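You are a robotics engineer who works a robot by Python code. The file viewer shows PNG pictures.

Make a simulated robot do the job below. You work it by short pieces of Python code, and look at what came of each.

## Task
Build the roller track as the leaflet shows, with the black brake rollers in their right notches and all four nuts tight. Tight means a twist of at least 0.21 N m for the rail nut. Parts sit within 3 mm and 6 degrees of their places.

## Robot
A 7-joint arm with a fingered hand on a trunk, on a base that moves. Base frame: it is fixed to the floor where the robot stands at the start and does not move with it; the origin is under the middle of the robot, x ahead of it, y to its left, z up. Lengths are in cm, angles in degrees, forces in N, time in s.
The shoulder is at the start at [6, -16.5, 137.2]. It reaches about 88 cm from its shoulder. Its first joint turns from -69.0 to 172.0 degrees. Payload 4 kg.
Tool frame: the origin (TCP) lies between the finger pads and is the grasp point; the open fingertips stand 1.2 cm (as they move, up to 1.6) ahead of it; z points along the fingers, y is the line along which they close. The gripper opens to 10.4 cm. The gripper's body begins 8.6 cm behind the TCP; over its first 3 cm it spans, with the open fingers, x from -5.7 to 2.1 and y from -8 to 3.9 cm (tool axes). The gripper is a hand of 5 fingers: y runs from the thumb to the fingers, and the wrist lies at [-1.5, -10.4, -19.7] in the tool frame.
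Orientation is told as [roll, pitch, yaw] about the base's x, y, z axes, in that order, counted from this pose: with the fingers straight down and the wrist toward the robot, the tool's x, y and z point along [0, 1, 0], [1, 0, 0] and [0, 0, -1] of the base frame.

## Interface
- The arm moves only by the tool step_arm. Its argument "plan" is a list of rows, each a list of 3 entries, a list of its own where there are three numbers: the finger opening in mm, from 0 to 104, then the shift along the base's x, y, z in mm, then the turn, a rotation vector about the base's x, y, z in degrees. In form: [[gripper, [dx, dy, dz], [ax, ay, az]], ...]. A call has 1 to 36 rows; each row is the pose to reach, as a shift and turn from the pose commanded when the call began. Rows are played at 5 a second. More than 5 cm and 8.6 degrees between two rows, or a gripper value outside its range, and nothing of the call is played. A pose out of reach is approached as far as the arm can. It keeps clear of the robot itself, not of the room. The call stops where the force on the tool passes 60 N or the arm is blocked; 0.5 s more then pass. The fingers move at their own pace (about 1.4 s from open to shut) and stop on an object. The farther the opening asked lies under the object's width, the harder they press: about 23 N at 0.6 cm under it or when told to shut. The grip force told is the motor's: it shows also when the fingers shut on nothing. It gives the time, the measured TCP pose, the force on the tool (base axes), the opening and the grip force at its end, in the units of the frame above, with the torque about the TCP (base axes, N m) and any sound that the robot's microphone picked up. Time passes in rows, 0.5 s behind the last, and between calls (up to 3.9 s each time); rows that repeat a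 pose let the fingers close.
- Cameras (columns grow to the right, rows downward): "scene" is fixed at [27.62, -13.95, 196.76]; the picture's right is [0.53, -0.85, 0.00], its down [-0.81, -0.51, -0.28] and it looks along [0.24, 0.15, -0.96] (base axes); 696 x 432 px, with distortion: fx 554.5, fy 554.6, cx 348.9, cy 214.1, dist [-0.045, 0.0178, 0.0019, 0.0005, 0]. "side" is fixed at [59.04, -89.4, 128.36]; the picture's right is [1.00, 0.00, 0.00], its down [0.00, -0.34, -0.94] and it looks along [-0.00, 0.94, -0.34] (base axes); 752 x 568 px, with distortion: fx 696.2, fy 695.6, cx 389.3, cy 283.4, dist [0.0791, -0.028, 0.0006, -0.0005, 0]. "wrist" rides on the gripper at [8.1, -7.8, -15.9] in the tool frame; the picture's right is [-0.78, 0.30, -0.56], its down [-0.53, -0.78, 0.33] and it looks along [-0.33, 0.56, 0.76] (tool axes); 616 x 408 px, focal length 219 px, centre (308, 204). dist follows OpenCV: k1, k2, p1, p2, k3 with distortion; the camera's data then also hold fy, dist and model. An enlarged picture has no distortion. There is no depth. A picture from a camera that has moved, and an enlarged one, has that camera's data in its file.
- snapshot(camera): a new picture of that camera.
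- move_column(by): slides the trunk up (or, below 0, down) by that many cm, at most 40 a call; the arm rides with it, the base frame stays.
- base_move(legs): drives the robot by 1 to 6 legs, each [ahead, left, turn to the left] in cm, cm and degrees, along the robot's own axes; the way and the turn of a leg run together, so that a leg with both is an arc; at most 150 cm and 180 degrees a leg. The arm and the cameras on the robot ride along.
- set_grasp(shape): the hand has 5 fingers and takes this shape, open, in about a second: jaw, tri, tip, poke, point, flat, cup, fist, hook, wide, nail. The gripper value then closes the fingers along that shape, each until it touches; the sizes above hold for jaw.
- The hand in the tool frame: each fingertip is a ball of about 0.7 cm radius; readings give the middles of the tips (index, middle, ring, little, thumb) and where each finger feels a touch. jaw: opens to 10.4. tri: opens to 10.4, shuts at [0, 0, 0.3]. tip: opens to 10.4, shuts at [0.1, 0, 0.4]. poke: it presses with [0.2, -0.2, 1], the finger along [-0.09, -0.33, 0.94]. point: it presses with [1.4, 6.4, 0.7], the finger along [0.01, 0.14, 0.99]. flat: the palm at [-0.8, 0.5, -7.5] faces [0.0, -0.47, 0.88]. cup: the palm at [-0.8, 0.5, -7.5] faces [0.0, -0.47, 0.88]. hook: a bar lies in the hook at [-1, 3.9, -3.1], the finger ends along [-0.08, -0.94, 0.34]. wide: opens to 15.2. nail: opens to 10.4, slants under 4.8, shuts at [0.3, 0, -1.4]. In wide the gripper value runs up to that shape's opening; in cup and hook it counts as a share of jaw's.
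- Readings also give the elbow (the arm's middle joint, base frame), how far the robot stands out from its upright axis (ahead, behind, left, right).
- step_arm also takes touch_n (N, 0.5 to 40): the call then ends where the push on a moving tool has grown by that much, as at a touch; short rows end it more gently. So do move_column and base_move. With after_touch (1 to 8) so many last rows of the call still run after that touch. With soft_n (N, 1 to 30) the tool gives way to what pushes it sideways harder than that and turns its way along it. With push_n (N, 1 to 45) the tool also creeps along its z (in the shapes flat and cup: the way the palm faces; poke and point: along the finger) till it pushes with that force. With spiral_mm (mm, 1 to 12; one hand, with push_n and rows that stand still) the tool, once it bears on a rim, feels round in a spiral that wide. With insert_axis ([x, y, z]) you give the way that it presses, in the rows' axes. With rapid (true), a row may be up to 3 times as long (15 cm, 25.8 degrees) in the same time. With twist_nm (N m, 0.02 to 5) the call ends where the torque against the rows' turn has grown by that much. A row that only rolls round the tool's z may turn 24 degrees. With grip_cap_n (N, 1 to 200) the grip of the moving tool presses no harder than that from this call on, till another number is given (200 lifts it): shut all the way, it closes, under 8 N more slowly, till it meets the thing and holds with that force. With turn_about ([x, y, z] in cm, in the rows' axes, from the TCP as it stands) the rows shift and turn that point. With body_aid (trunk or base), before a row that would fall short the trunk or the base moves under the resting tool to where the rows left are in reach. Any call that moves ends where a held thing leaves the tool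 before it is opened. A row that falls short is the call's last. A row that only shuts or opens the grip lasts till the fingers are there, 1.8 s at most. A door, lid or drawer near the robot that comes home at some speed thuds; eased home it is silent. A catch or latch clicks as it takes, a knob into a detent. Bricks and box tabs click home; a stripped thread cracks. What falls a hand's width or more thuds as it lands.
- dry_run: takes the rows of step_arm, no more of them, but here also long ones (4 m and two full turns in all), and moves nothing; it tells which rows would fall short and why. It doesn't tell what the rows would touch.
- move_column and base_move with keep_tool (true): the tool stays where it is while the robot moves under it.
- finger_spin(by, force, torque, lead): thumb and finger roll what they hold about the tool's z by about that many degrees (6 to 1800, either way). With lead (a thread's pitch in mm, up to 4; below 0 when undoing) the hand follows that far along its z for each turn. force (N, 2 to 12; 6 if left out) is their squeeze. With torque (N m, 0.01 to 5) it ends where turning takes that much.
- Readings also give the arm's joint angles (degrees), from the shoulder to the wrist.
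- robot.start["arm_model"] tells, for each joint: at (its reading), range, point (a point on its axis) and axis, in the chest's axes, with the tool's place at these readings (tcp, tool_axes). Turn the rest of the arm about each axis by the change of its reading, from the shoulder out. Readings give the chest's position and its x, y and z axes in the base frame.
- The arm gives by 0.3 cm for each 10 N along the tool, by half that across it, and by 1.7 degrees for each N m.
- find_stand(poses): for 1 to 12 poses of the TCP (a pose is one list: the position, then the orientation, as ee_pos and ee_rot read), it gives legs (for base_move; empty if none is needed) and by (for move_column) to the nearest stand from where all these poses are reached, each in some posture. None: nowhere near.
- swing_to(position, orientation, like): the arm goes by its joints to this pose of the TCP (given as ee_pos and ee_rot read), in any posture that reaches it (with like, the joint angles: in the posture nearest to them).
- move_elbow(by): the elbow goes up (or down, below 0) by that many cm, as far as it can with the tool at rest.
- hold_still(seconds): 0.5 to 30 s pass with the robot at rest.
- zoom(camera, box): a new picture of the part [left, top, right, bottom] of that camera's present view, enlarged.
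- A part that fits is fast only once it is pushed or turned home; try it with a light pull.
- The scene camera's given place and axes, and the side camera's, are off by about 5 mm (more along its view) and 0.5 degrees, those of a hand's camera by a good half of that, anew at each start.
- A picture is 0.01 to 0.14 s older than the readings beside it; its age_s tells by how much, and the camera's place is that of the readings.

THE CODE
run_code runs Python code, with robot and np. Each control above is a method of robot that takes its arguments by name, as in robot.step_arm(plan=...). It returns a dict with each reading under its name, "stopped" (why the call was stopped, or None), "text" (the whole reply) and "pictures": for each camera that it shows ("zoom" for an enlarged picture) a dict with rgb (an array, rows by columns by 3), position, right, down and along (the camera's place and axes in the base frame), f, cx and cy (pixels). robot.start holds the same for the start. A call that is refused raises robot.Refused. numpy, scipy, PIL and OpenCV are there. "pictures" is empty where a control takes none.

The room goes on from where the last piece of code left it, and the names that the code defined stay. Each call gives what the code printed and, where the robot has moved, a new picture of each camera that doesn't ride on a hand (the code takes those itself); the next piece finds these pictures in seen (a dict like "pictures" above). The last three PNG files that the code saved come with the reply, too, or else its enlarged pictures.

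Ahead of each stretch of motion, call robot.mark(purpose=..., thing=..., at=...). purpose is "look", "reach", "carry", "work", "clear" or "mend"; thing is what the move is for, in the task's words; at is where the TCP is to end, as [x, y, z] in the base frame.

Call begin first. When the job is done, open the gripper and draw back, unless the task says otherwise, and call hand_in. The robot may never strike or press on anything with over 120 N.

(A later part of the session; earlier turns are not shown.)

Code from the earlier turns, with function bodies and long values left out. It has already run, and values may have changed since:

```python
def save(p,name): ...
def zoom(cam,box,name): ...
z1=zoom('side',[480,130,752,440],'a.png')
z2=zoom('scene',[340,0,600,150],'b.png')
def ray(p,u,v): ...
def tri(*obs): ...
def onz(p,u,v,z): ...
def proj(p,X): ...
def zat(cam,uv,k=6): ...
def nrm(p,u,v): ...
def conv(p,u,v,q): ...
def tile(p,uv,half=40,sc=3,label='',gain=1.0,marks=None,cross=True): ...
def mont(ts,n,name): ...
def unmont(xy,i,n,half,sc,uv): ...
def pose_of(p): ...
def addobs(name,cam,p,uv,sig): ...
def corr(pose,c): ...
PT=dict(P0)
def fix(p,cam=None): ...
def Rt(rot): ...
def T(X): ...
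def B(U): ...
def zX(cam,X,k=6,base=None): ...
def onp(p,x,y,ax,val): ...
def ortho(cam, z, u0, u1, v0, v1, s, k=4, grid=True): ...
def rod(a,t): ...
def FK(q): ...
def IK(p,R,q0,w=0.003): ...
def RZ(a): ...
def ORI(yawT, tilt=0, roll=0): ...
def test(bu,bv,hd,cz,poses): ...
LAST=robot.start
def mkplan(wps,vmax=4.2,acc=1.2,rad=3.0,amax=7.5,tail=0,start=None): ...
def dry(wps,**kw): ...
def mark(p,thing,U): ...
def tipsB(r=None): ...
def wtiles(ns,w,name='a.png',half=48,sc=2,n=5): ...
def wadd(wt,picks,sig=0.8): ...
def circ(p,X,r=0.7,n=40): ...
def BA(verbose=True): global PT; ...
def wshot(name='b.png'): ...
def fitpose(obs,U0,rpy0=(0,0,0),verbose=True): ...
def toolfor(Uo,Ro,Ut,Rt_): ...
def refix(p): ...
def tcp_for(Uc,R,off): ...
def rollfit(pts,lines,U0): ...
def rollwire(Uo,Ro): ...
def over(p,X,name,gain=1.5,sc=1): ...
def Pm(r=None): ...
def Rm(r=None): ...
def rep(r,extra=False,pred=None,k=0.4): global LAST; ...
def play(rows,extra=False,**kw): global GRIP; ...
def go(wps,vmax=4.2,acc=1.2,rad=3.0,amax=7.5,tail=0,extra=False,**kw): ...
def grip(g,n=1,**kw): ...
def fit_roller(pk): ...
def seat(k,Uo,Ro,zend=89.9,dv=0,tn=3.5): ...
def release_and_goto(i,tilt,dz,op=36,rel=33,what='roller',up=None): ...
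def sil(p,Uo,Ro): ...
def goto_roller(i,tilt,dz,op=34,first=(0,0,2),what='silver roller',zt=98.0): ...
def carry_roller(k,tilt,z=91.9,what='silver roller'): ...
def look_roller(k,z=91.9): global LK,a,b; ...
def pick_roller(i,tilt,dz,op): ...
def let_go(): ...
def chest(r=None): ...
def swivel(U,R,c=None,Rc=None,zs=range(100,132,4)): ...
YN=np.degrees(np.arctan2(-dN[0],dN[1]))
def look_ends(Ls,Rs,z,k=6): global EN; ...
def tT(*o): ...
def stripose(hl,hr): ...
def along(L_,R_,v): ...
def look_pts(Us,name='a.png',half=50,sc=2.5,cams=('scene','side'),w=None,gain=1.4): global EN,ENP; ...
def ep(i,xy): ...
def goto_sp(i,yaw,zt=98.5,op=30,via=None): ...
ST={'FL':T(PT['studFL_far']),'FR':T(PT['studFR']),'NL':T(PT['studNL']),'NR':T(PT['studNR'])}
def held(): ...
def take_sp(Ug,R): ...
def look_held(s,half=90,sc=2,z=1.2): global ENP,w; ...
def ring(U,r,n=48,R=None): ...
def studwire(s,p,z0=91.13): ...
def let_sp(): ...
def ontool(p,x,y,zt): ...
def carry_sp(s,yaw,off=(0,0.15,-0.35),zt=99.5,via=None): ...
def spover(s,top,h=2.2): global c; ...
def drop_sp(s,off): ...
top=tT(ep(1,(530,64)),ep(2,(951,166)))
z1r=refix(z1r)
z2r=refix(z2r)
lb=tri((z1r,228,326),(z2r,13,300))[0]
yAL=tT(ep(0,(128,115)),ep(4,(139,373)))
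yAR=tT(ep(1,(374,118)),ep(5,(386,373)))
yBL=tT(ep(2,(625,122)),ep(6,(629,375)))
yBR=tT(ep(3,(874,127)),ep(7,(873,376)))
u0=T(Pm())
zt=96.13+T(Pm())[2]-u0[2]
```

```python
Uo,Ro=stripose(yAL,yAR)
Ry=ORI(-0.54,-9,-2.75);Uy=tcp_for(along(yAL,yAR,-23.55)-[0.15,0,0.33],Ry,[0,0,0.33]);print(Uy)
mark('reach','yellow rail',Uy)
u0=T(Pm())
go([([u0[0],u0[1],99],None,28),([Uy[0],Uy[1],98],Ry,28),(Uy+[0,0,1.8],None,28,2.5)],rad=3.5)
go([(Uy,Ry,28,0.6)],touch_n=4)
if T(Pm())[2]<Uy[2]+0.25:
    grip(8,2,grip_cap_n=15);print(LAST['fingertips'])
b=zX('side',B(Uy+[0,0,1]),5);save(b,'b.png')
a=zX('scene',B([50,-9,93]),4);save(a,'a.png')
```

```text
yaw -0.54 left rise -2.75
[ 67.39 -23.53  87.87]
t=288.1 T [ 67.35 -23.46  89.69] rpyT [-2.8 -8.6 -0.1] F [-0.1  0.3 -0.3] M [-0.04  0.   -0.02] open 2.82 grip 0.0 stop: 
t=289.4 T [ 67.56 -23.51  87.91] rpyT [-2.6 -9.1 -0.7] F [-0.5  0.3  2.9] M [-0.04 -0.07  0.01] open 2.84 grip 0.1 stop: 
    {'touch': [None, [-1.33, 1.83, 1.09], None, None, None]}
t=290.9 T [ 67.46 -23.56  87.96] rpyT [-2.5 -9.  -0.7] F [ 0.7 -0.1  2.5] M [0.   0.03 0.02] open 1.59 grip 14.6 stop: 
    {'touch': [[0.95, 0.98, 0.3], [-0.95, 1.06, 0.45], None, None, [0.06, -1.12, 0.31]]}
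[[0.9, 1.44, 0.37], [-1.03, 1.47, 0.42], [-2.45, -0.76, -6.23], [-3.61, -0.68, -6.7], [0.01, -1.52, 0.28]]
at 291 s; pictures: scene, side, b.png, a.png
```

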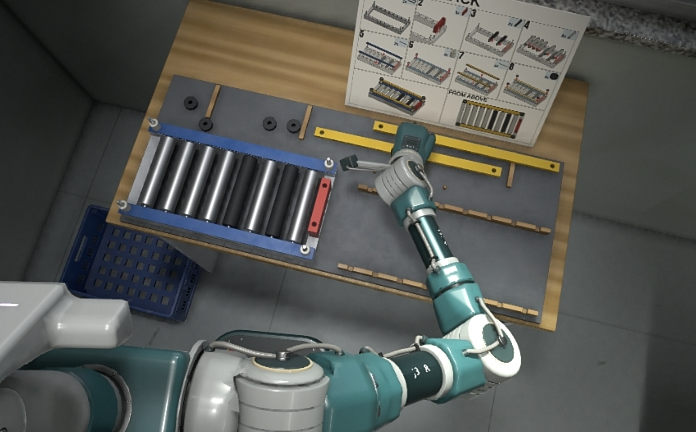

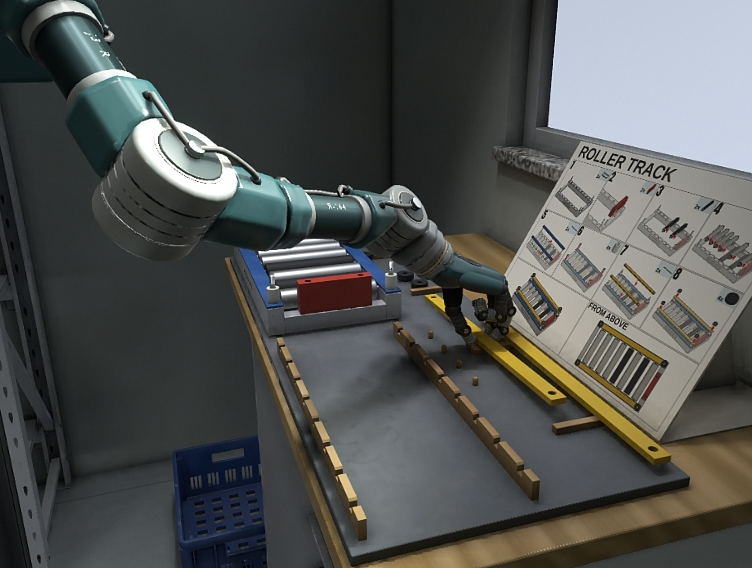

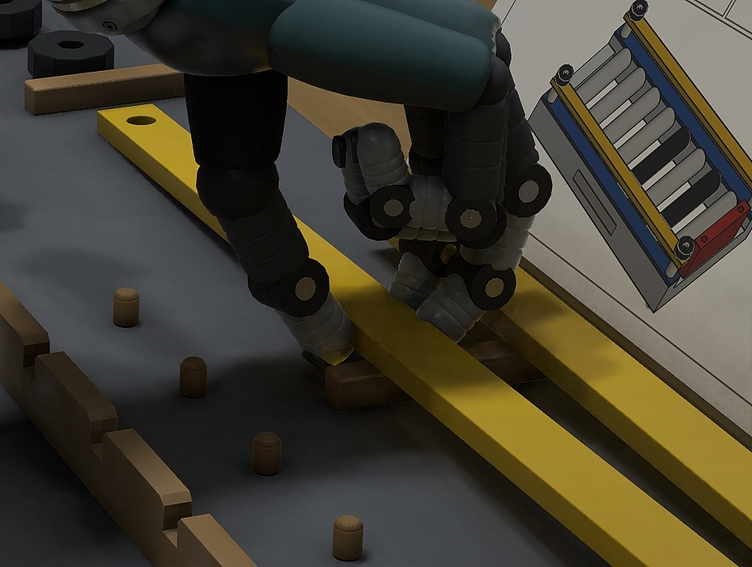

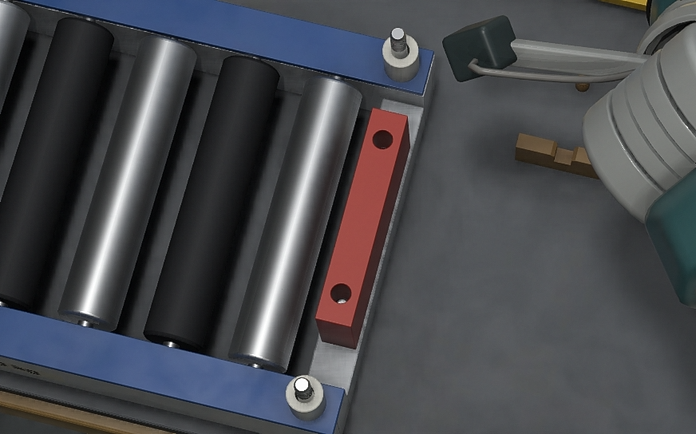

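```python
SF=(ST['FL']+ST['FR'])/2;dF=ST['FL']-ST['FR'];YF=np.degrees(np.arctan2(-dF[0],dF[1]));print(SF,YF)
u0=T(Pm());Rf=ORI(-0.2,-9,0)
mark('carry','yellow rail',[SF[0],SF[1]+0.3,94.1])
go([(u0+[-0.1,0,1.5],None,None,0.7),([u0[0]-0.5,u0[1],99.8],Rf,None,2.6),([SF[0]-0.05,SF[1]+0.33,99.8],Rf,None,3.0),([SF[0]-0.05,SF[1]+0.33,97.8],None,None,1.2)],rad=2.5,acc=0.7,tail=2)
print(LAST['joint angles'],T(LAST['elbow']))
w=wshot('c.png')
look_pts([ST['FL']+[0,0,1.5],ST['FR']+[0,0,1.5]],half=75,cams=('scene','side','wrist'),w=w)
```

```text
[58.99  9.24 95.59] -0.17443492121968332
t=296.1 T [58.92  9.6  97.61] rpyT [-0.3 -9.1 -0.1] F [-0.2  0.1 -0.7] M [ 0.02 -0.04  0.03] open 1.5 grip 14.5 stop: 
    {'touch': [[0.82, 0.99, 0.33], [-0.77, 1.03, 0.37], None, None, [0.04, -0.97, 0.26]]}
[29.6, 15.6, -57.4, 104.1, -8.9, -87.9, 65.3] [ 33.99 -21.04 108.59]
at 296 s; pictures: scene, side, c.png, a.png
```

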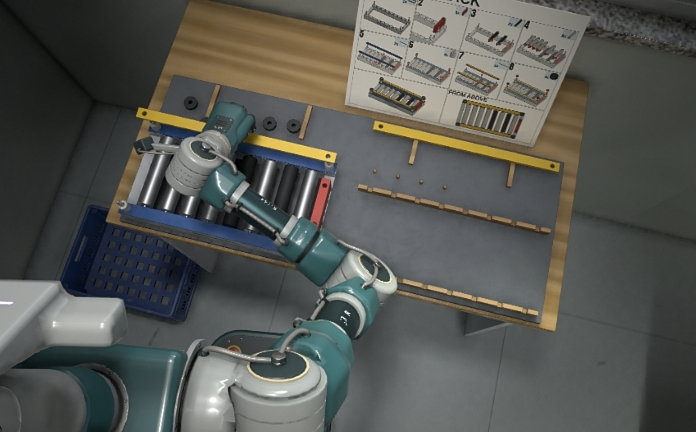

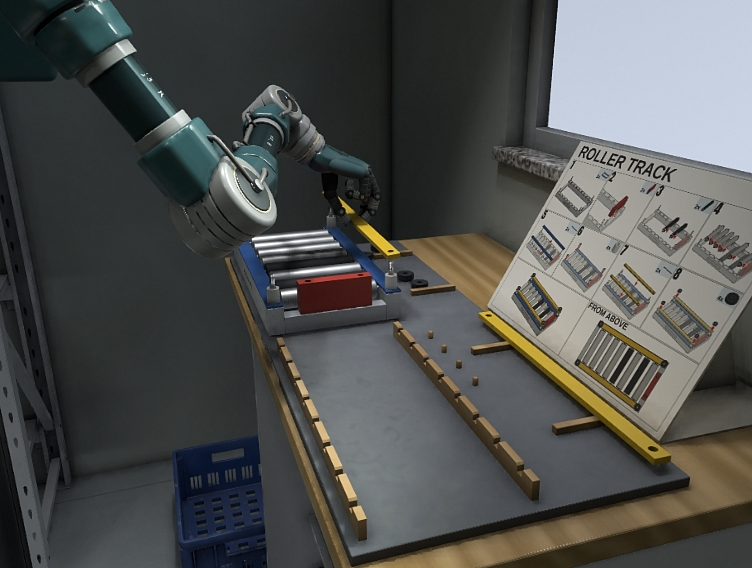

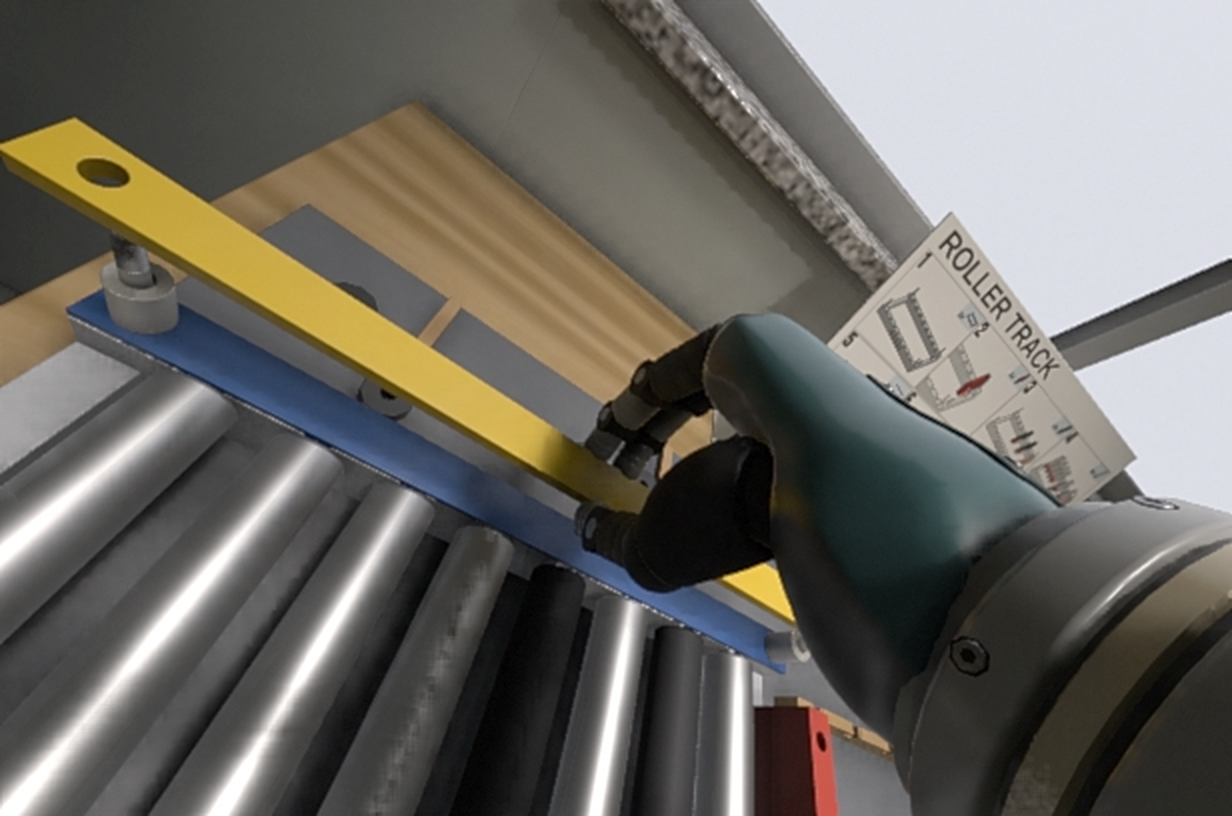

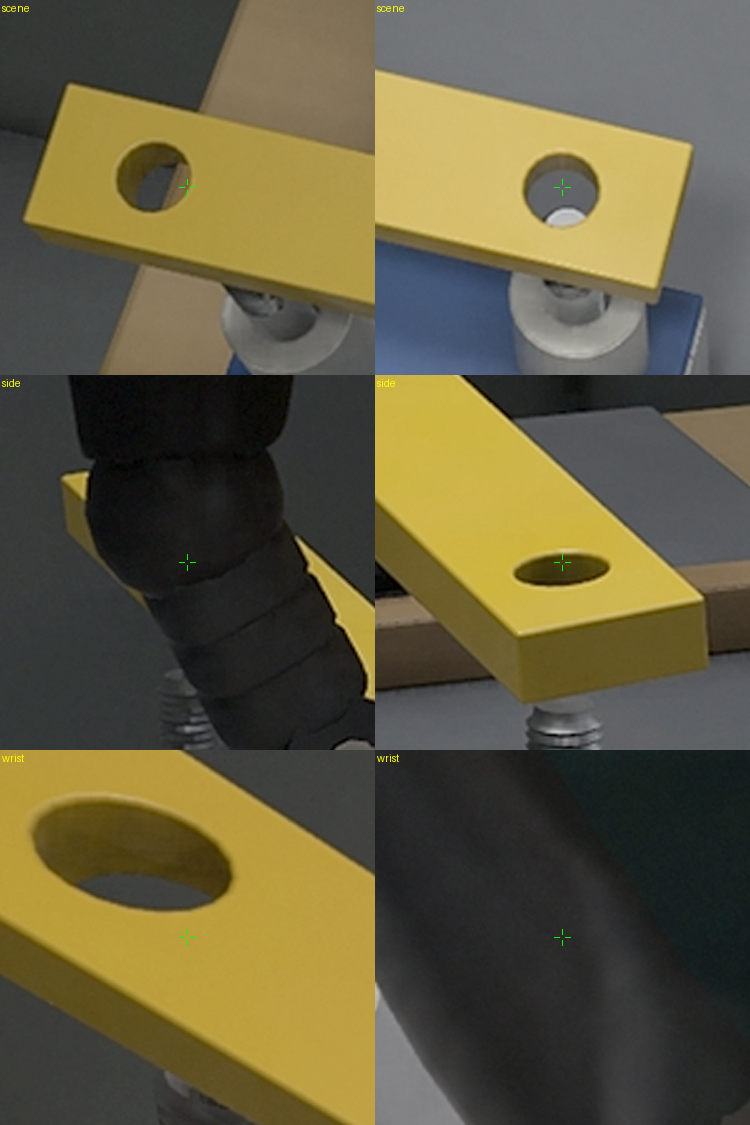

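```python
def eo(i,m,xy):
    p_,x_,y_=ep(i,xy);return (p_,m,np.array([x_,y_]))
obs=[eo(0,(0,18.5,0),(154,176)),eo(0,(1,20,0),(68,83)),eo(0,(-1,20,0),(23,220)),eo(1,(0,-18.5,0),(561,189)),eo(1,(1,-20,0),(693,145)),eo(1,(-1,-20,0),(659,291)),
eo(2,(-1,20,0),(62,477)),eo(3,(0,-18.5,0),(562,568)),eo(3,(-1,-20,0),(518,636)),eo(3,(1,-20,0),(704,599)),eo(3,(-1,-20,-.8),(524,703)),eo(3,(1,-20,-.8),(708,666))]
Uo,Ro=fitpose(obs,[59,9.2,97.5])
for s in(18.5,-18.5): print(Uo+Ro@[0,s,-.8])
print(ST['FL'],ST['FR'])
Ua,Ra=toolfor(Uo,Ro,[SF[0]-0.02,SF[1],96.85],RZ(YF+0.03))
print(Ua-T(Pm()))
go([(Ua,Ra,None,0.3),(Ua-[0,0,1.6],None,None,0.4)],rad=0.1,touch_n=2.5)
w=wshot(None)
look_pts([ST['FL'],ST['FR']],half=75,cams=('scene','side','wrist'),w=w)
```

```text
pose [58.82  9.23 97.56  1.61 -5.15  0.17] res(cm) 0.045 0.021
[58.79 27.75 97.28]
[58.99 -9.24 96.24]
[59.05 27.75 95.58] [58.93 -9.27 95.59]
[ 0.17  0.01 -0.73]
t=299.5 T [59.    9.71 95.5 ] rpyT [-1.8 -3.9 -0.2] F [ 0.3 -0.2 -0.9] M [-0.    0.02 -0.02] open 1.5 grip 15.0 stop: 
    {'touch': [[0.81, 1.04, 0.3], [-0.98, 1.03, 0.41], None, None, [0.04, -1.05, 0.28]]}
at 300 s; pictures: scene, side, a.png
```

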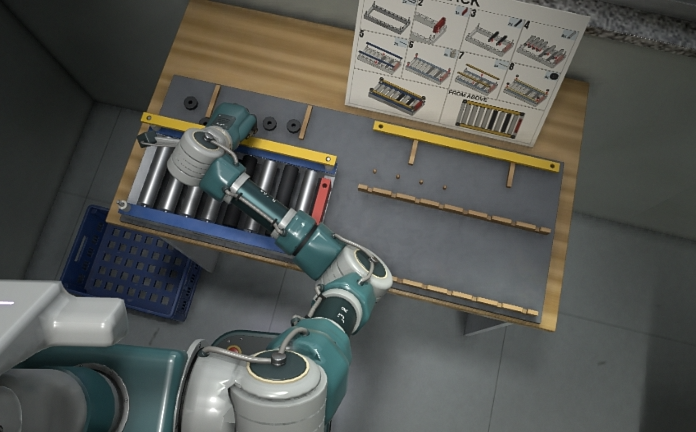

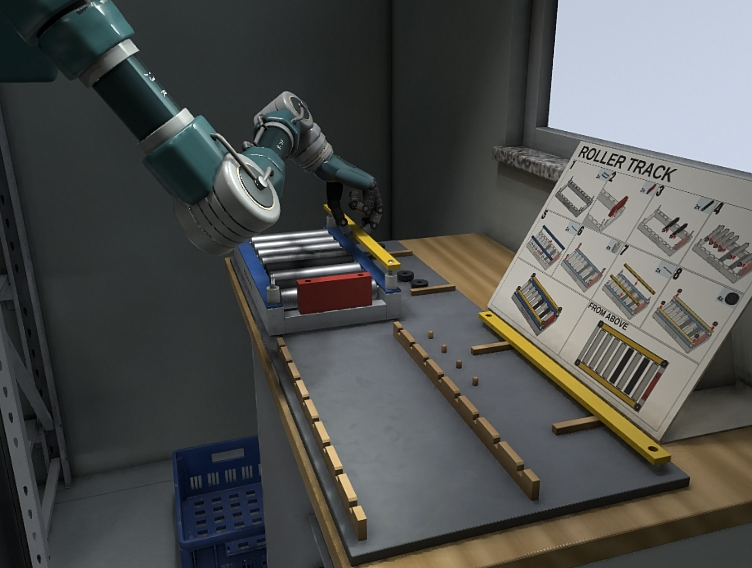

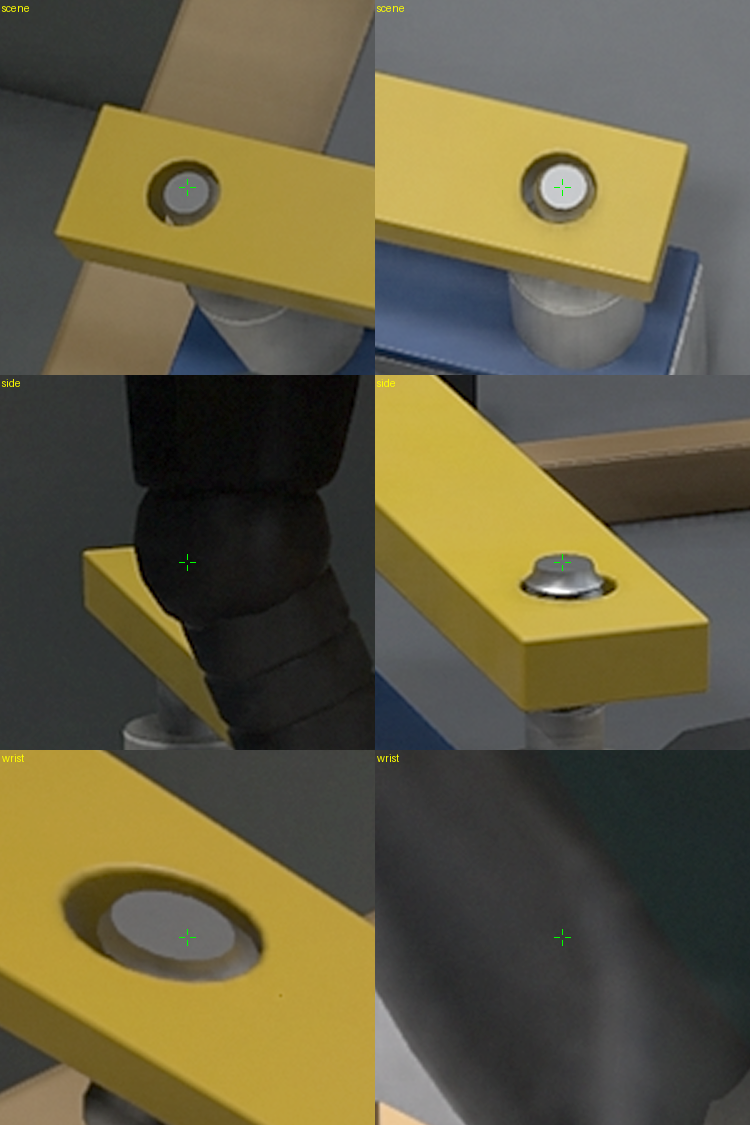

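```python
u0=T(Pm())
go([(u0-[0,0,1.5],None,None,0.4)],touch_n=2.5)
u0=T(Pm());mark('clear','yellow rail',u0+[0,0,5])
grip(29)
Ry=ORI(-0.12,0,0);Uy=tcp_for((yBL+yBR)/2-[0,0,0.4],Ry,[0,0,0.33]);print(Uy)
mark('reach','second yellow rail',Uy)
go([([u0[0],u0[1],99.5],None,29),([Uy[0]-1,Uy[1],98.5],Ry,30),(Uy+[0,0,1.8],None,30,2.5)],rad=3.5)
print(LAST['joint angles'])
go([(Uy,Ry,30,0.6)],touch_n=4)
if T(Pm())[2]<Uy[2]+0.25:
    grip(8,2,grip_cap_n=15);print(LAST['fingertips'])
b=zX('side',B(Uy+[0,0,1]),4);save(b,'b.png')
a=zX('scene',B([55,9,93]),2.5);save(a,'a.png')
```

```text
t=300.6 T [59.13  9.66 94.81] rpyT [-1.7 -3.9 -0.2] F [-0.3 -0.8 -1.1] M [ 0.02 -0.01  0.04] open 1.5 grip 15.0 stop: stopped in row 3: the force on the tool changed by as much as was asked; the commanded pos
    {'touch': [[0.77, 1.0, 0.31], [-0.81, 1.01, 0.37], None, None, [0.07, -0.98, 0.3]]}
t=302.7 T [59.11  9.67 94.82] rpyT [-1.7 -3.9 -0.2] F [-0.   0.1 -0.4] M [-0.02 -0.02  0.01] open 2.85 grip 0.0 stop: 
[ 71.67 -35.8   87.86]
t=307.4 T [ 71.67 -35.8   89.73] rpyT [-0.2 -0.1 -0.2] F [0.2 0.5 0.7] M [-0.02  0.01  0.01] open 2.85 grip 0.1 stop: 
[25.1, 52.2, -32.0, 68.8, 49.0, -41.0, 14.8]
t=308.9 T [ 71.73 -35.84  87.93] rpyT [-0.2 -0.1 -0.2] F [0.1 0.6 0.1] M [0.   0.   0.02] open 2.85 grip 0.1 stop: 
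t=310.4 T [ 71.73 -35.84  87.94] rpyT [-0.1  0.  -0.2] F [-0.1 -0.2 -0. ] M [ 0.01 -0.06 -0.02] open 1.47 grip 15.4 stop: 
    {'touch': [[0.91, 0.98, 0.42], [-0.9, 1.03, 0.37], None, None, [-0.04, -0.97, 0.25]]}
[[0.9, 1.36, 0.38], [-0.86, 1.43, 0.34], [-2.52, -0.68, -6.03], [-3.55, -0.8, -6.68], [-0.02, -1.5, 0.36]]
at 310 s; pictures: scene, side, b.png, a.png
```

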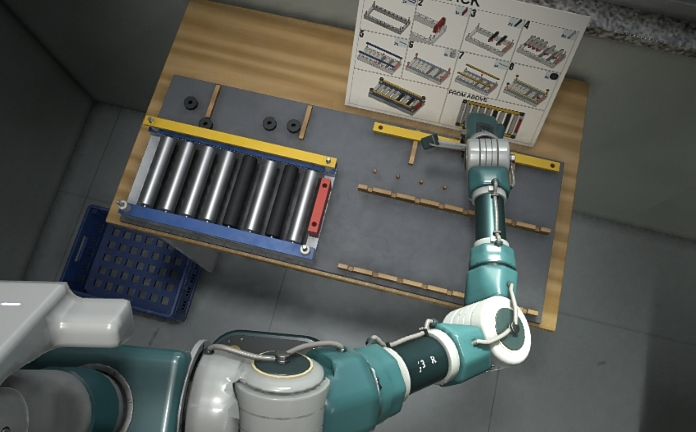

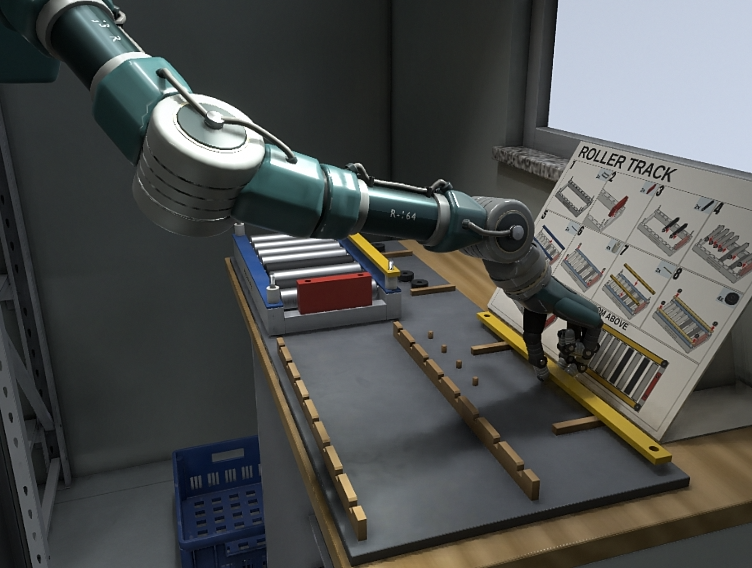

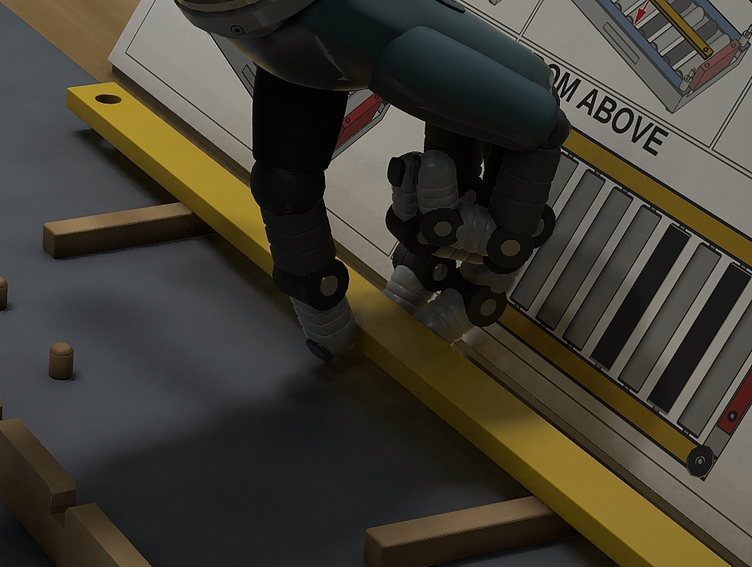

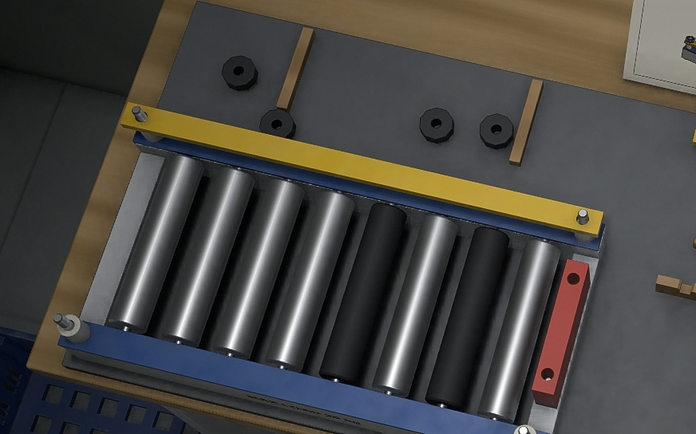

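```python
SN=(ST['NL']+ST['NR'])/2
u0=T(Pm());Rf=ORI(-0.1,0,0)
wp=[(u0+[-0.1,0,1.5],None,None,0.7),([u0[0]-1,u0[1],100],Rf,None,2.8),([57,6,100],Rf,None,3.6),([SN[0],SN[1],100],Rf,None,3.0),([SN[0],SN[1],97.9],None,None,1.2)]
dry(wp,rad=5,acc=0.8)
mark('carry','second yellow rail',[SN[0],SN[1],94.1])
go(wp,rad=5,acc=0.8,tail=0)
print(LAST['joint angles'],T(LAST['elbow']))
w=wshot(None)
look_pts([ST['FL']-[0,0,1.4],ST['FR']-[0,0,1.4]],name='b.png',half=75,sc=2,cams=('scene','side'))
look_pts([ST['NL']+[0,0,1.9],ST['NR']+[0,0,1.9]],half=75,cams=('scene','side','wrist'),w=w)
```

```text
28 every row is in reach
fingertips at the last pose, as now bent (base frame): [[36.7, 23.3, 97.5], [37.3, 21.6, 97.6], [35.8, 19.4, 104.0], [36.0, 18.3, 104.6], [34.2, 21.5, 97.6]]
t=316.9 T [40.85  9.2  97.92] rpyT [0.2 0.1 0.2] F [-0.6  0.1  0.1] M [-0.01  0.03 -0.02] open 1.4 grip 15.0 stop: 
    {'touch': [[0.94, 0.72, 0.41], [-0.85, 0.89, 0.37], None, None, [0.01, -1.09, 0.34]]}
[19.7, 16.6, -68.6, 125.7, -12.3, -108.4, 72.9] [ 28.38 -21.97 105.88]
at 317 s; pictures: scene, side, b.png, a.png
```

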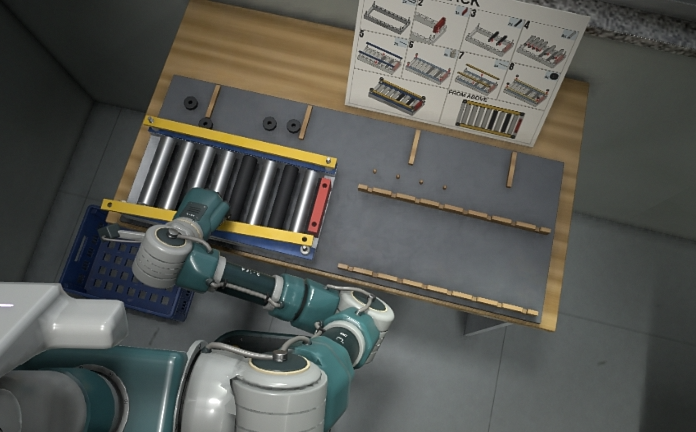

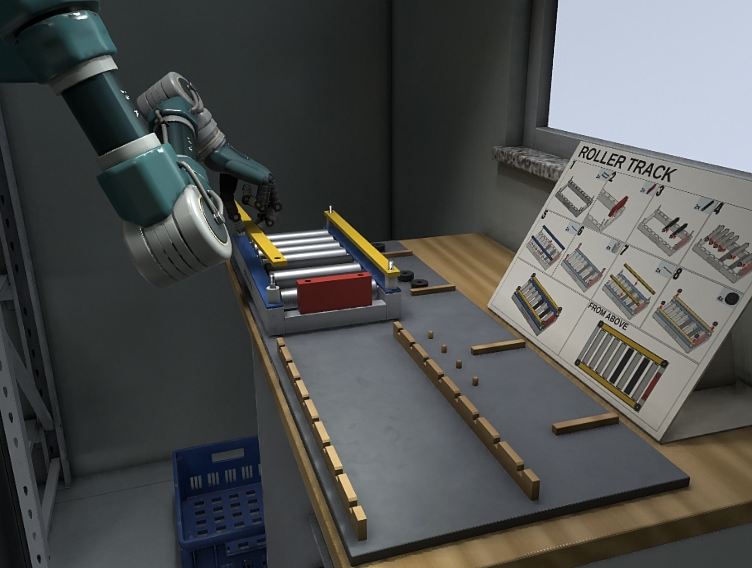

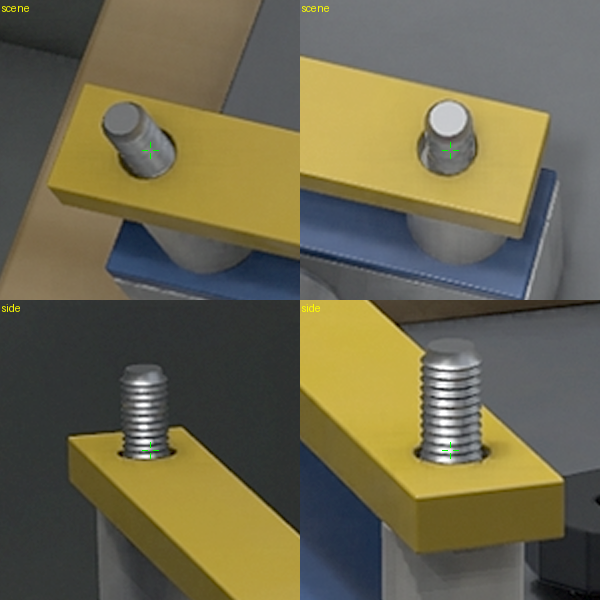

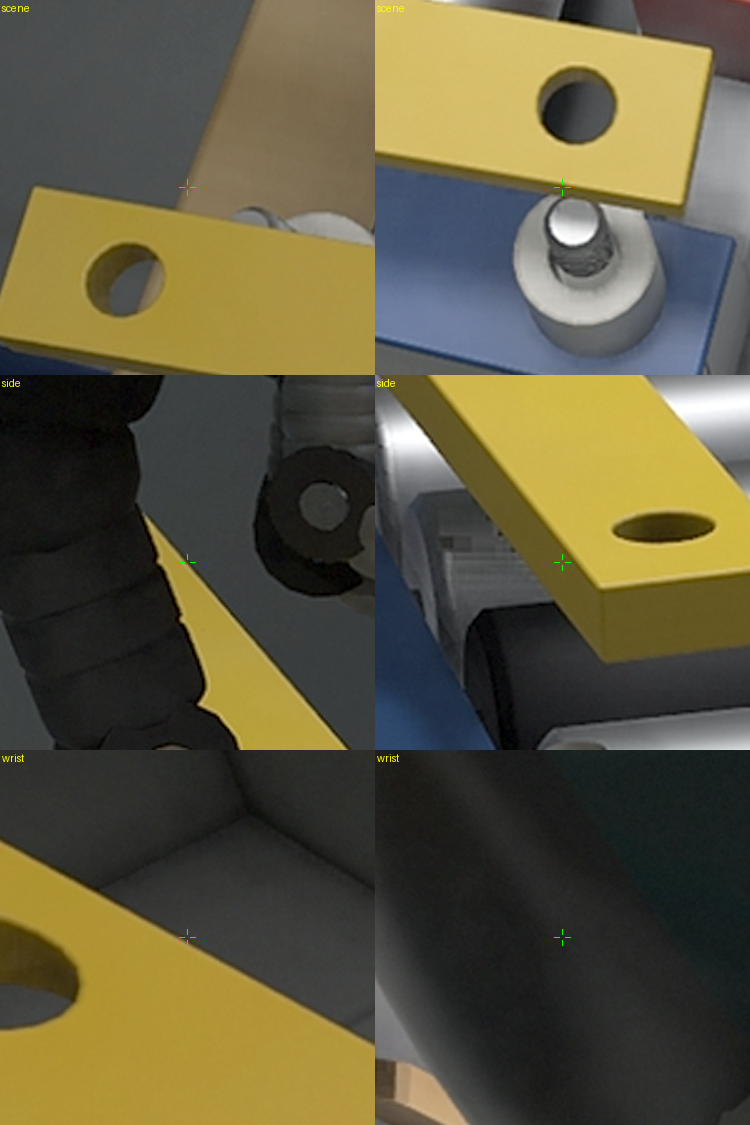

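```python
look_pts([[39.7,27.7,98.0],[42.0,-9.2,97.9]],half=75,cams=('scene','side','wrist'),w=w)
```

```text
at 317 s; pictures: a.png
```

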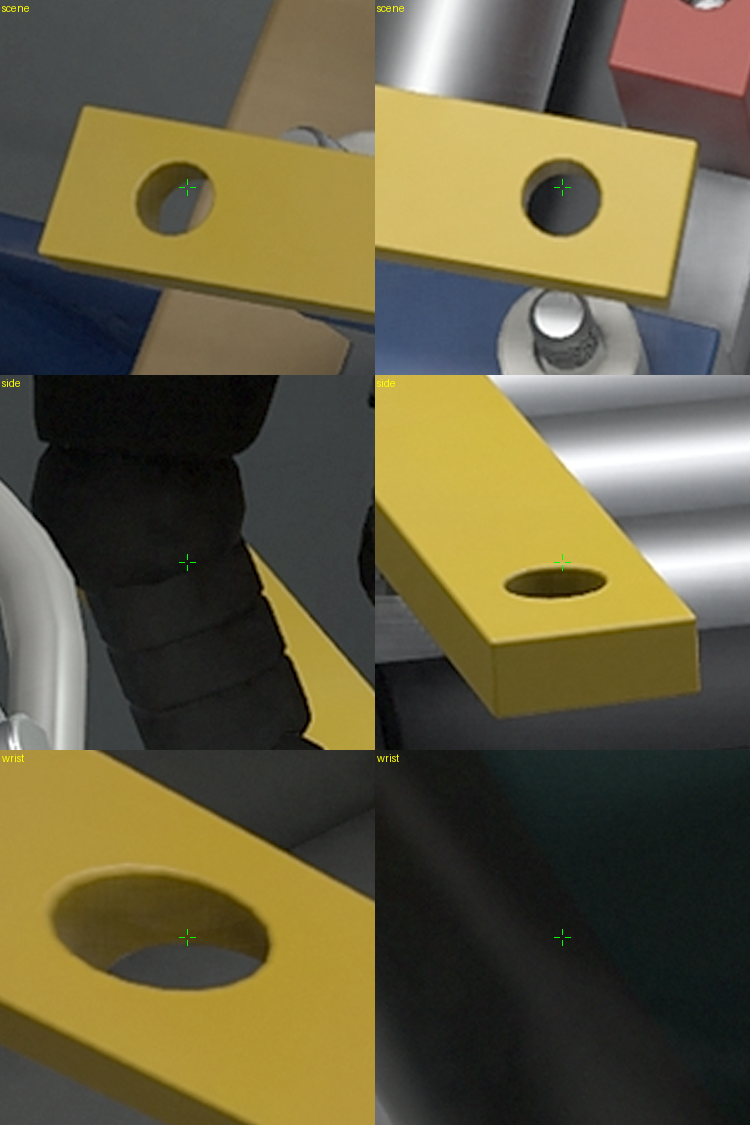

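```python
obs=[eo(0,(0,18.5,0),(175,198)),eo(0,(1,20,0),(85,105)),eo(0,(-1,20,0),(38,251)),eo(1,(0,-18.5,0),(561,197)),eo(1,(1,-20,0),(698,141)),eo(1,(-1,-20,0),(668,297)),
eo(3,(0,-18.5,0),(556,582)),eo(3,(-1,-20,0),(494,643)),eo(3,(1,-20,0),(696,619)),eo(3,(-1,-20,-.8),(499,717)),eo(3,(1,-20,-.8),(699,691))]
fitpose(obs,[41,9.2,97.5])
Uo,Ro=fitpose(obs+[eo(4,(0,18.5,0),(160,927))],[41,9.2,97.5])
Ua,Ra=toolfor(Uo,Ro,[SN[0],SN[1],96.95],RZ(YN))
go([(Ua,Ra,None,0.4)],tail=1)
w=wshot(None)
look_pts([ST['NL']+[0,0,1.1],ST['NR']+[0,0,1.1]],half=75,cams=('scene','side','wrist'),w=w)
```

```text
pose [40.72  9.26 97.93  0.64  0.27  3.75] res(cm) 0.04 0.022
pose [40.74  9.24 97.95  0.67  0.27  3.69] res(cm) 0.067 0.033
t=318.6 T [41.    9.04 96.82] rpyT [-0.5 -0.1 -3.9] F [-0.1  0.3  0.3] M [ 0.04 -0.01  0.  ] open 1.41 grip 15.4 stop: 
    {'touch': [[0.93, 0.79, 0.37], [-0.93, 0.88, 0.3], None, None, [0.01, -1.01, 0.29]]}
at 319 s; pictures: scene, side, a.png
```

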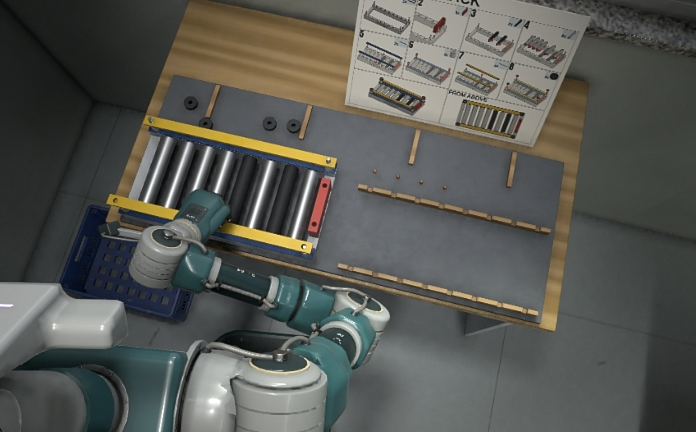

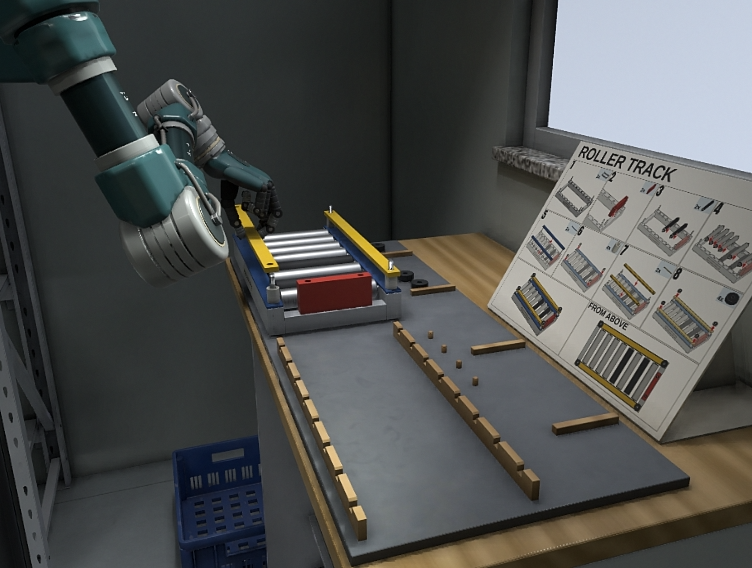

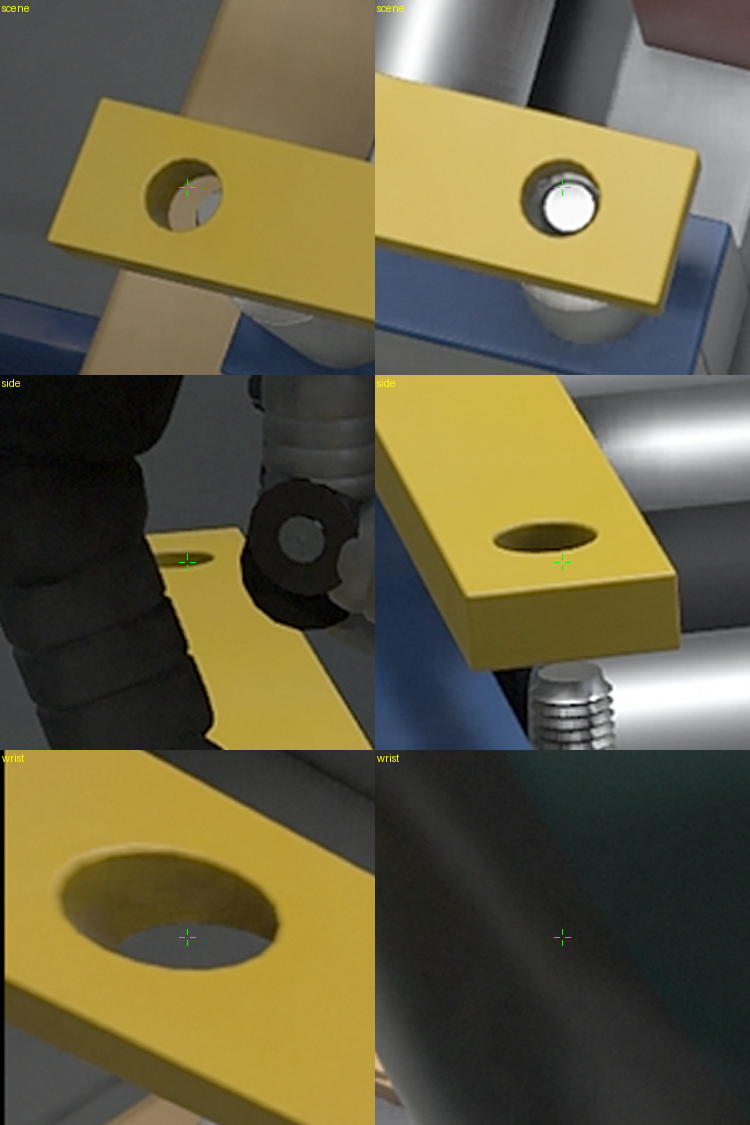

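```python
hl=tT(ep(0,(184,195)),ep(2,(178,560)));hr=tT(ep(1,(561,197)),ep(3,(546,536)));print(np.linalg.norm(hl-hr))
tT(ep(1,(570,207)),ep(3,(569,672)));print(ST['NL'],ST['NR'])
Uo,Ro=stripose(hl,hr)
Ua,Ra=toolfor(Uo,Ro,[SN[0],SN[1],96.7],RZ(YN))
go([(Ua,Ra,None,0.3),(Ua-[0,0,1.5],None,None,0.4)],rad=0.1,touch_n=2.5)
w=wshot(None)
look_pts([ST['NL'],ST['NR']],half=75,cams=('scene','side'),w=w)
```

```text
[40.86 27.71 96.73] [0.0, 0.0]
[40.76 -9.31 96.98] [0.01, 0.01]
37.024358375454476
[40.92 -9.27 95.58] [0.01, 0.01]
[40.97 27.72 95.59] [40.92 -9.26 95.58]
yaw -0.14 left rise -0.38
t=319.9 T [41.08  9.14 96.33] rpyT [-0.5 -0.1 -3.9] F [ 0.6 -0.8 -0.4] M [ 0.01  0.01 -0.01] open 1.35 grip 15.0 stop: stopped in row 4: the force on the tool changed by as much as was asked; the commanded pos
    {'touch': [[0.88, 0.89, 0.44], [-0.89, 0.91, 0.42], None, None, [0.06, -1.16, 0.36]]}
at 320 s; pictures: scene, side, a.png
```

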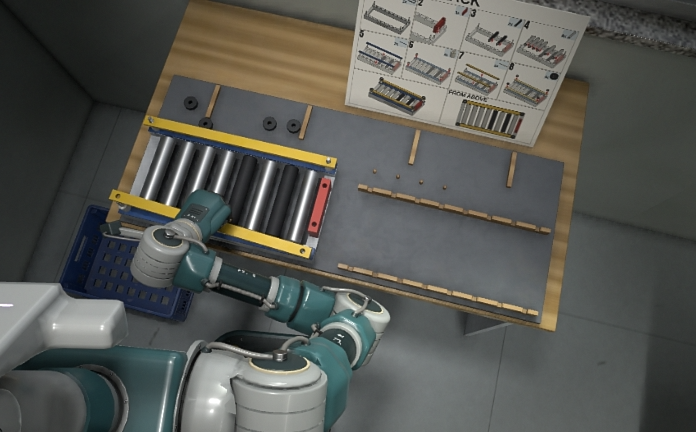

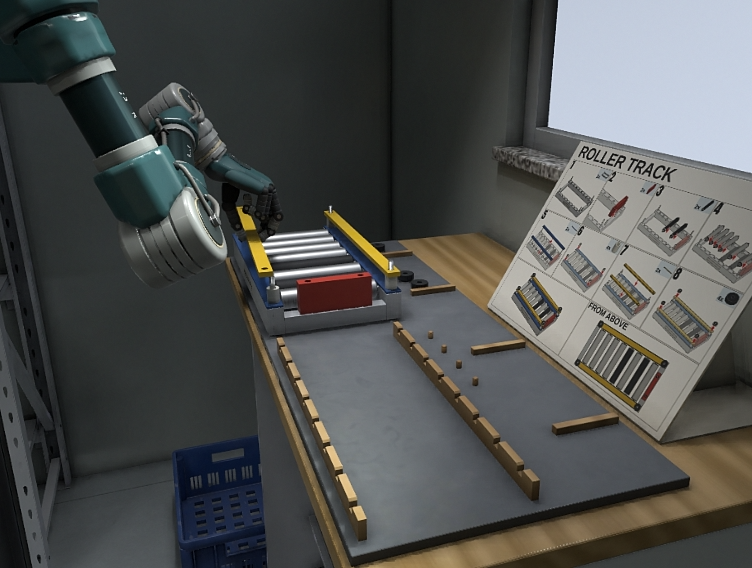

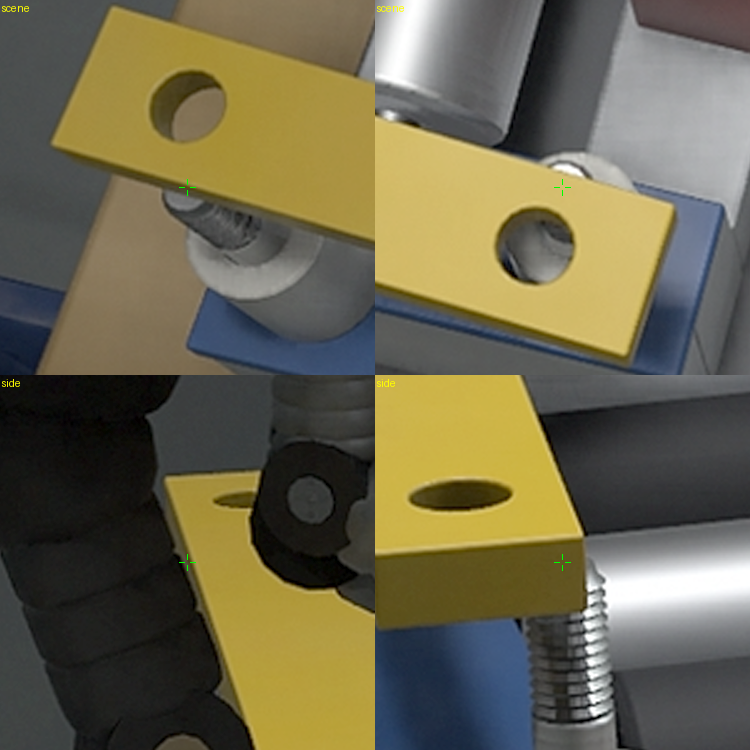

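```python
hl=tT(ep(0,(188,106)),ep(2,(249,499)));hr=tT(ep(1,(535,245)),ep(3,(461,495)));print(np.linalg.norm(hl-hr))
Uo,Ro=stripose(hl,hr);print(Uo,LAST['fingertips'])
Ua,Ra=toolfor(Uo,Ro,[SN[0],SN[1],96.8],RZ(YN))
mark('mend','second yellow rail',[SN[0],SN[1],94.1])
go([(T(Pm())+[0,0,0.5],None,None,0.4),(Ua,Ra,None,0.4)],rad=0.1,tail=2)
print(LAST['fingertips'])
look_pts([ST['NL']+[0,0,1.1],ST['NR']+[0,0,1.1]],half=75,cams=('scene','side'))
```

```text
[41.83 27.72 96.35] [0.03, 0.03]
[40.   -9.22 96.36] [0.0, 0.0]
36.98722319358942
yaw -2.84 left rise -0.00
[40.92  9.25 96.35] [[0.87, 1.32, 0.38], [-0.92, 1.44, 0.48], [-2.55, -0.38, -6.55], [-3.69, -0.46, -7.03], [0.0, -1.59, 0.32]]
t=321.5 T [41.21  9.27 96.74] rpyT [ 0.   0.1 -1. ] F [-0.3  0.2 -0.5] M [-0.03 -0.01  0.02] open 1.34 grip 14.9 stop: 
    {'touch': [[0.87, 0.74, 0.39], [-0.89, 0.99, 0.4], None, None, [0.02, -1.04, 0.29]]}
[[0.87, 1.32, 0.38], [-0.92, 1.44, 0.48], [-2.55, -0.38, -6.55], [-3.69, -0.46, -7.03], [0.0, -1.59, 0.32]]
at 322 s; pictures: scene, side, a.png
```

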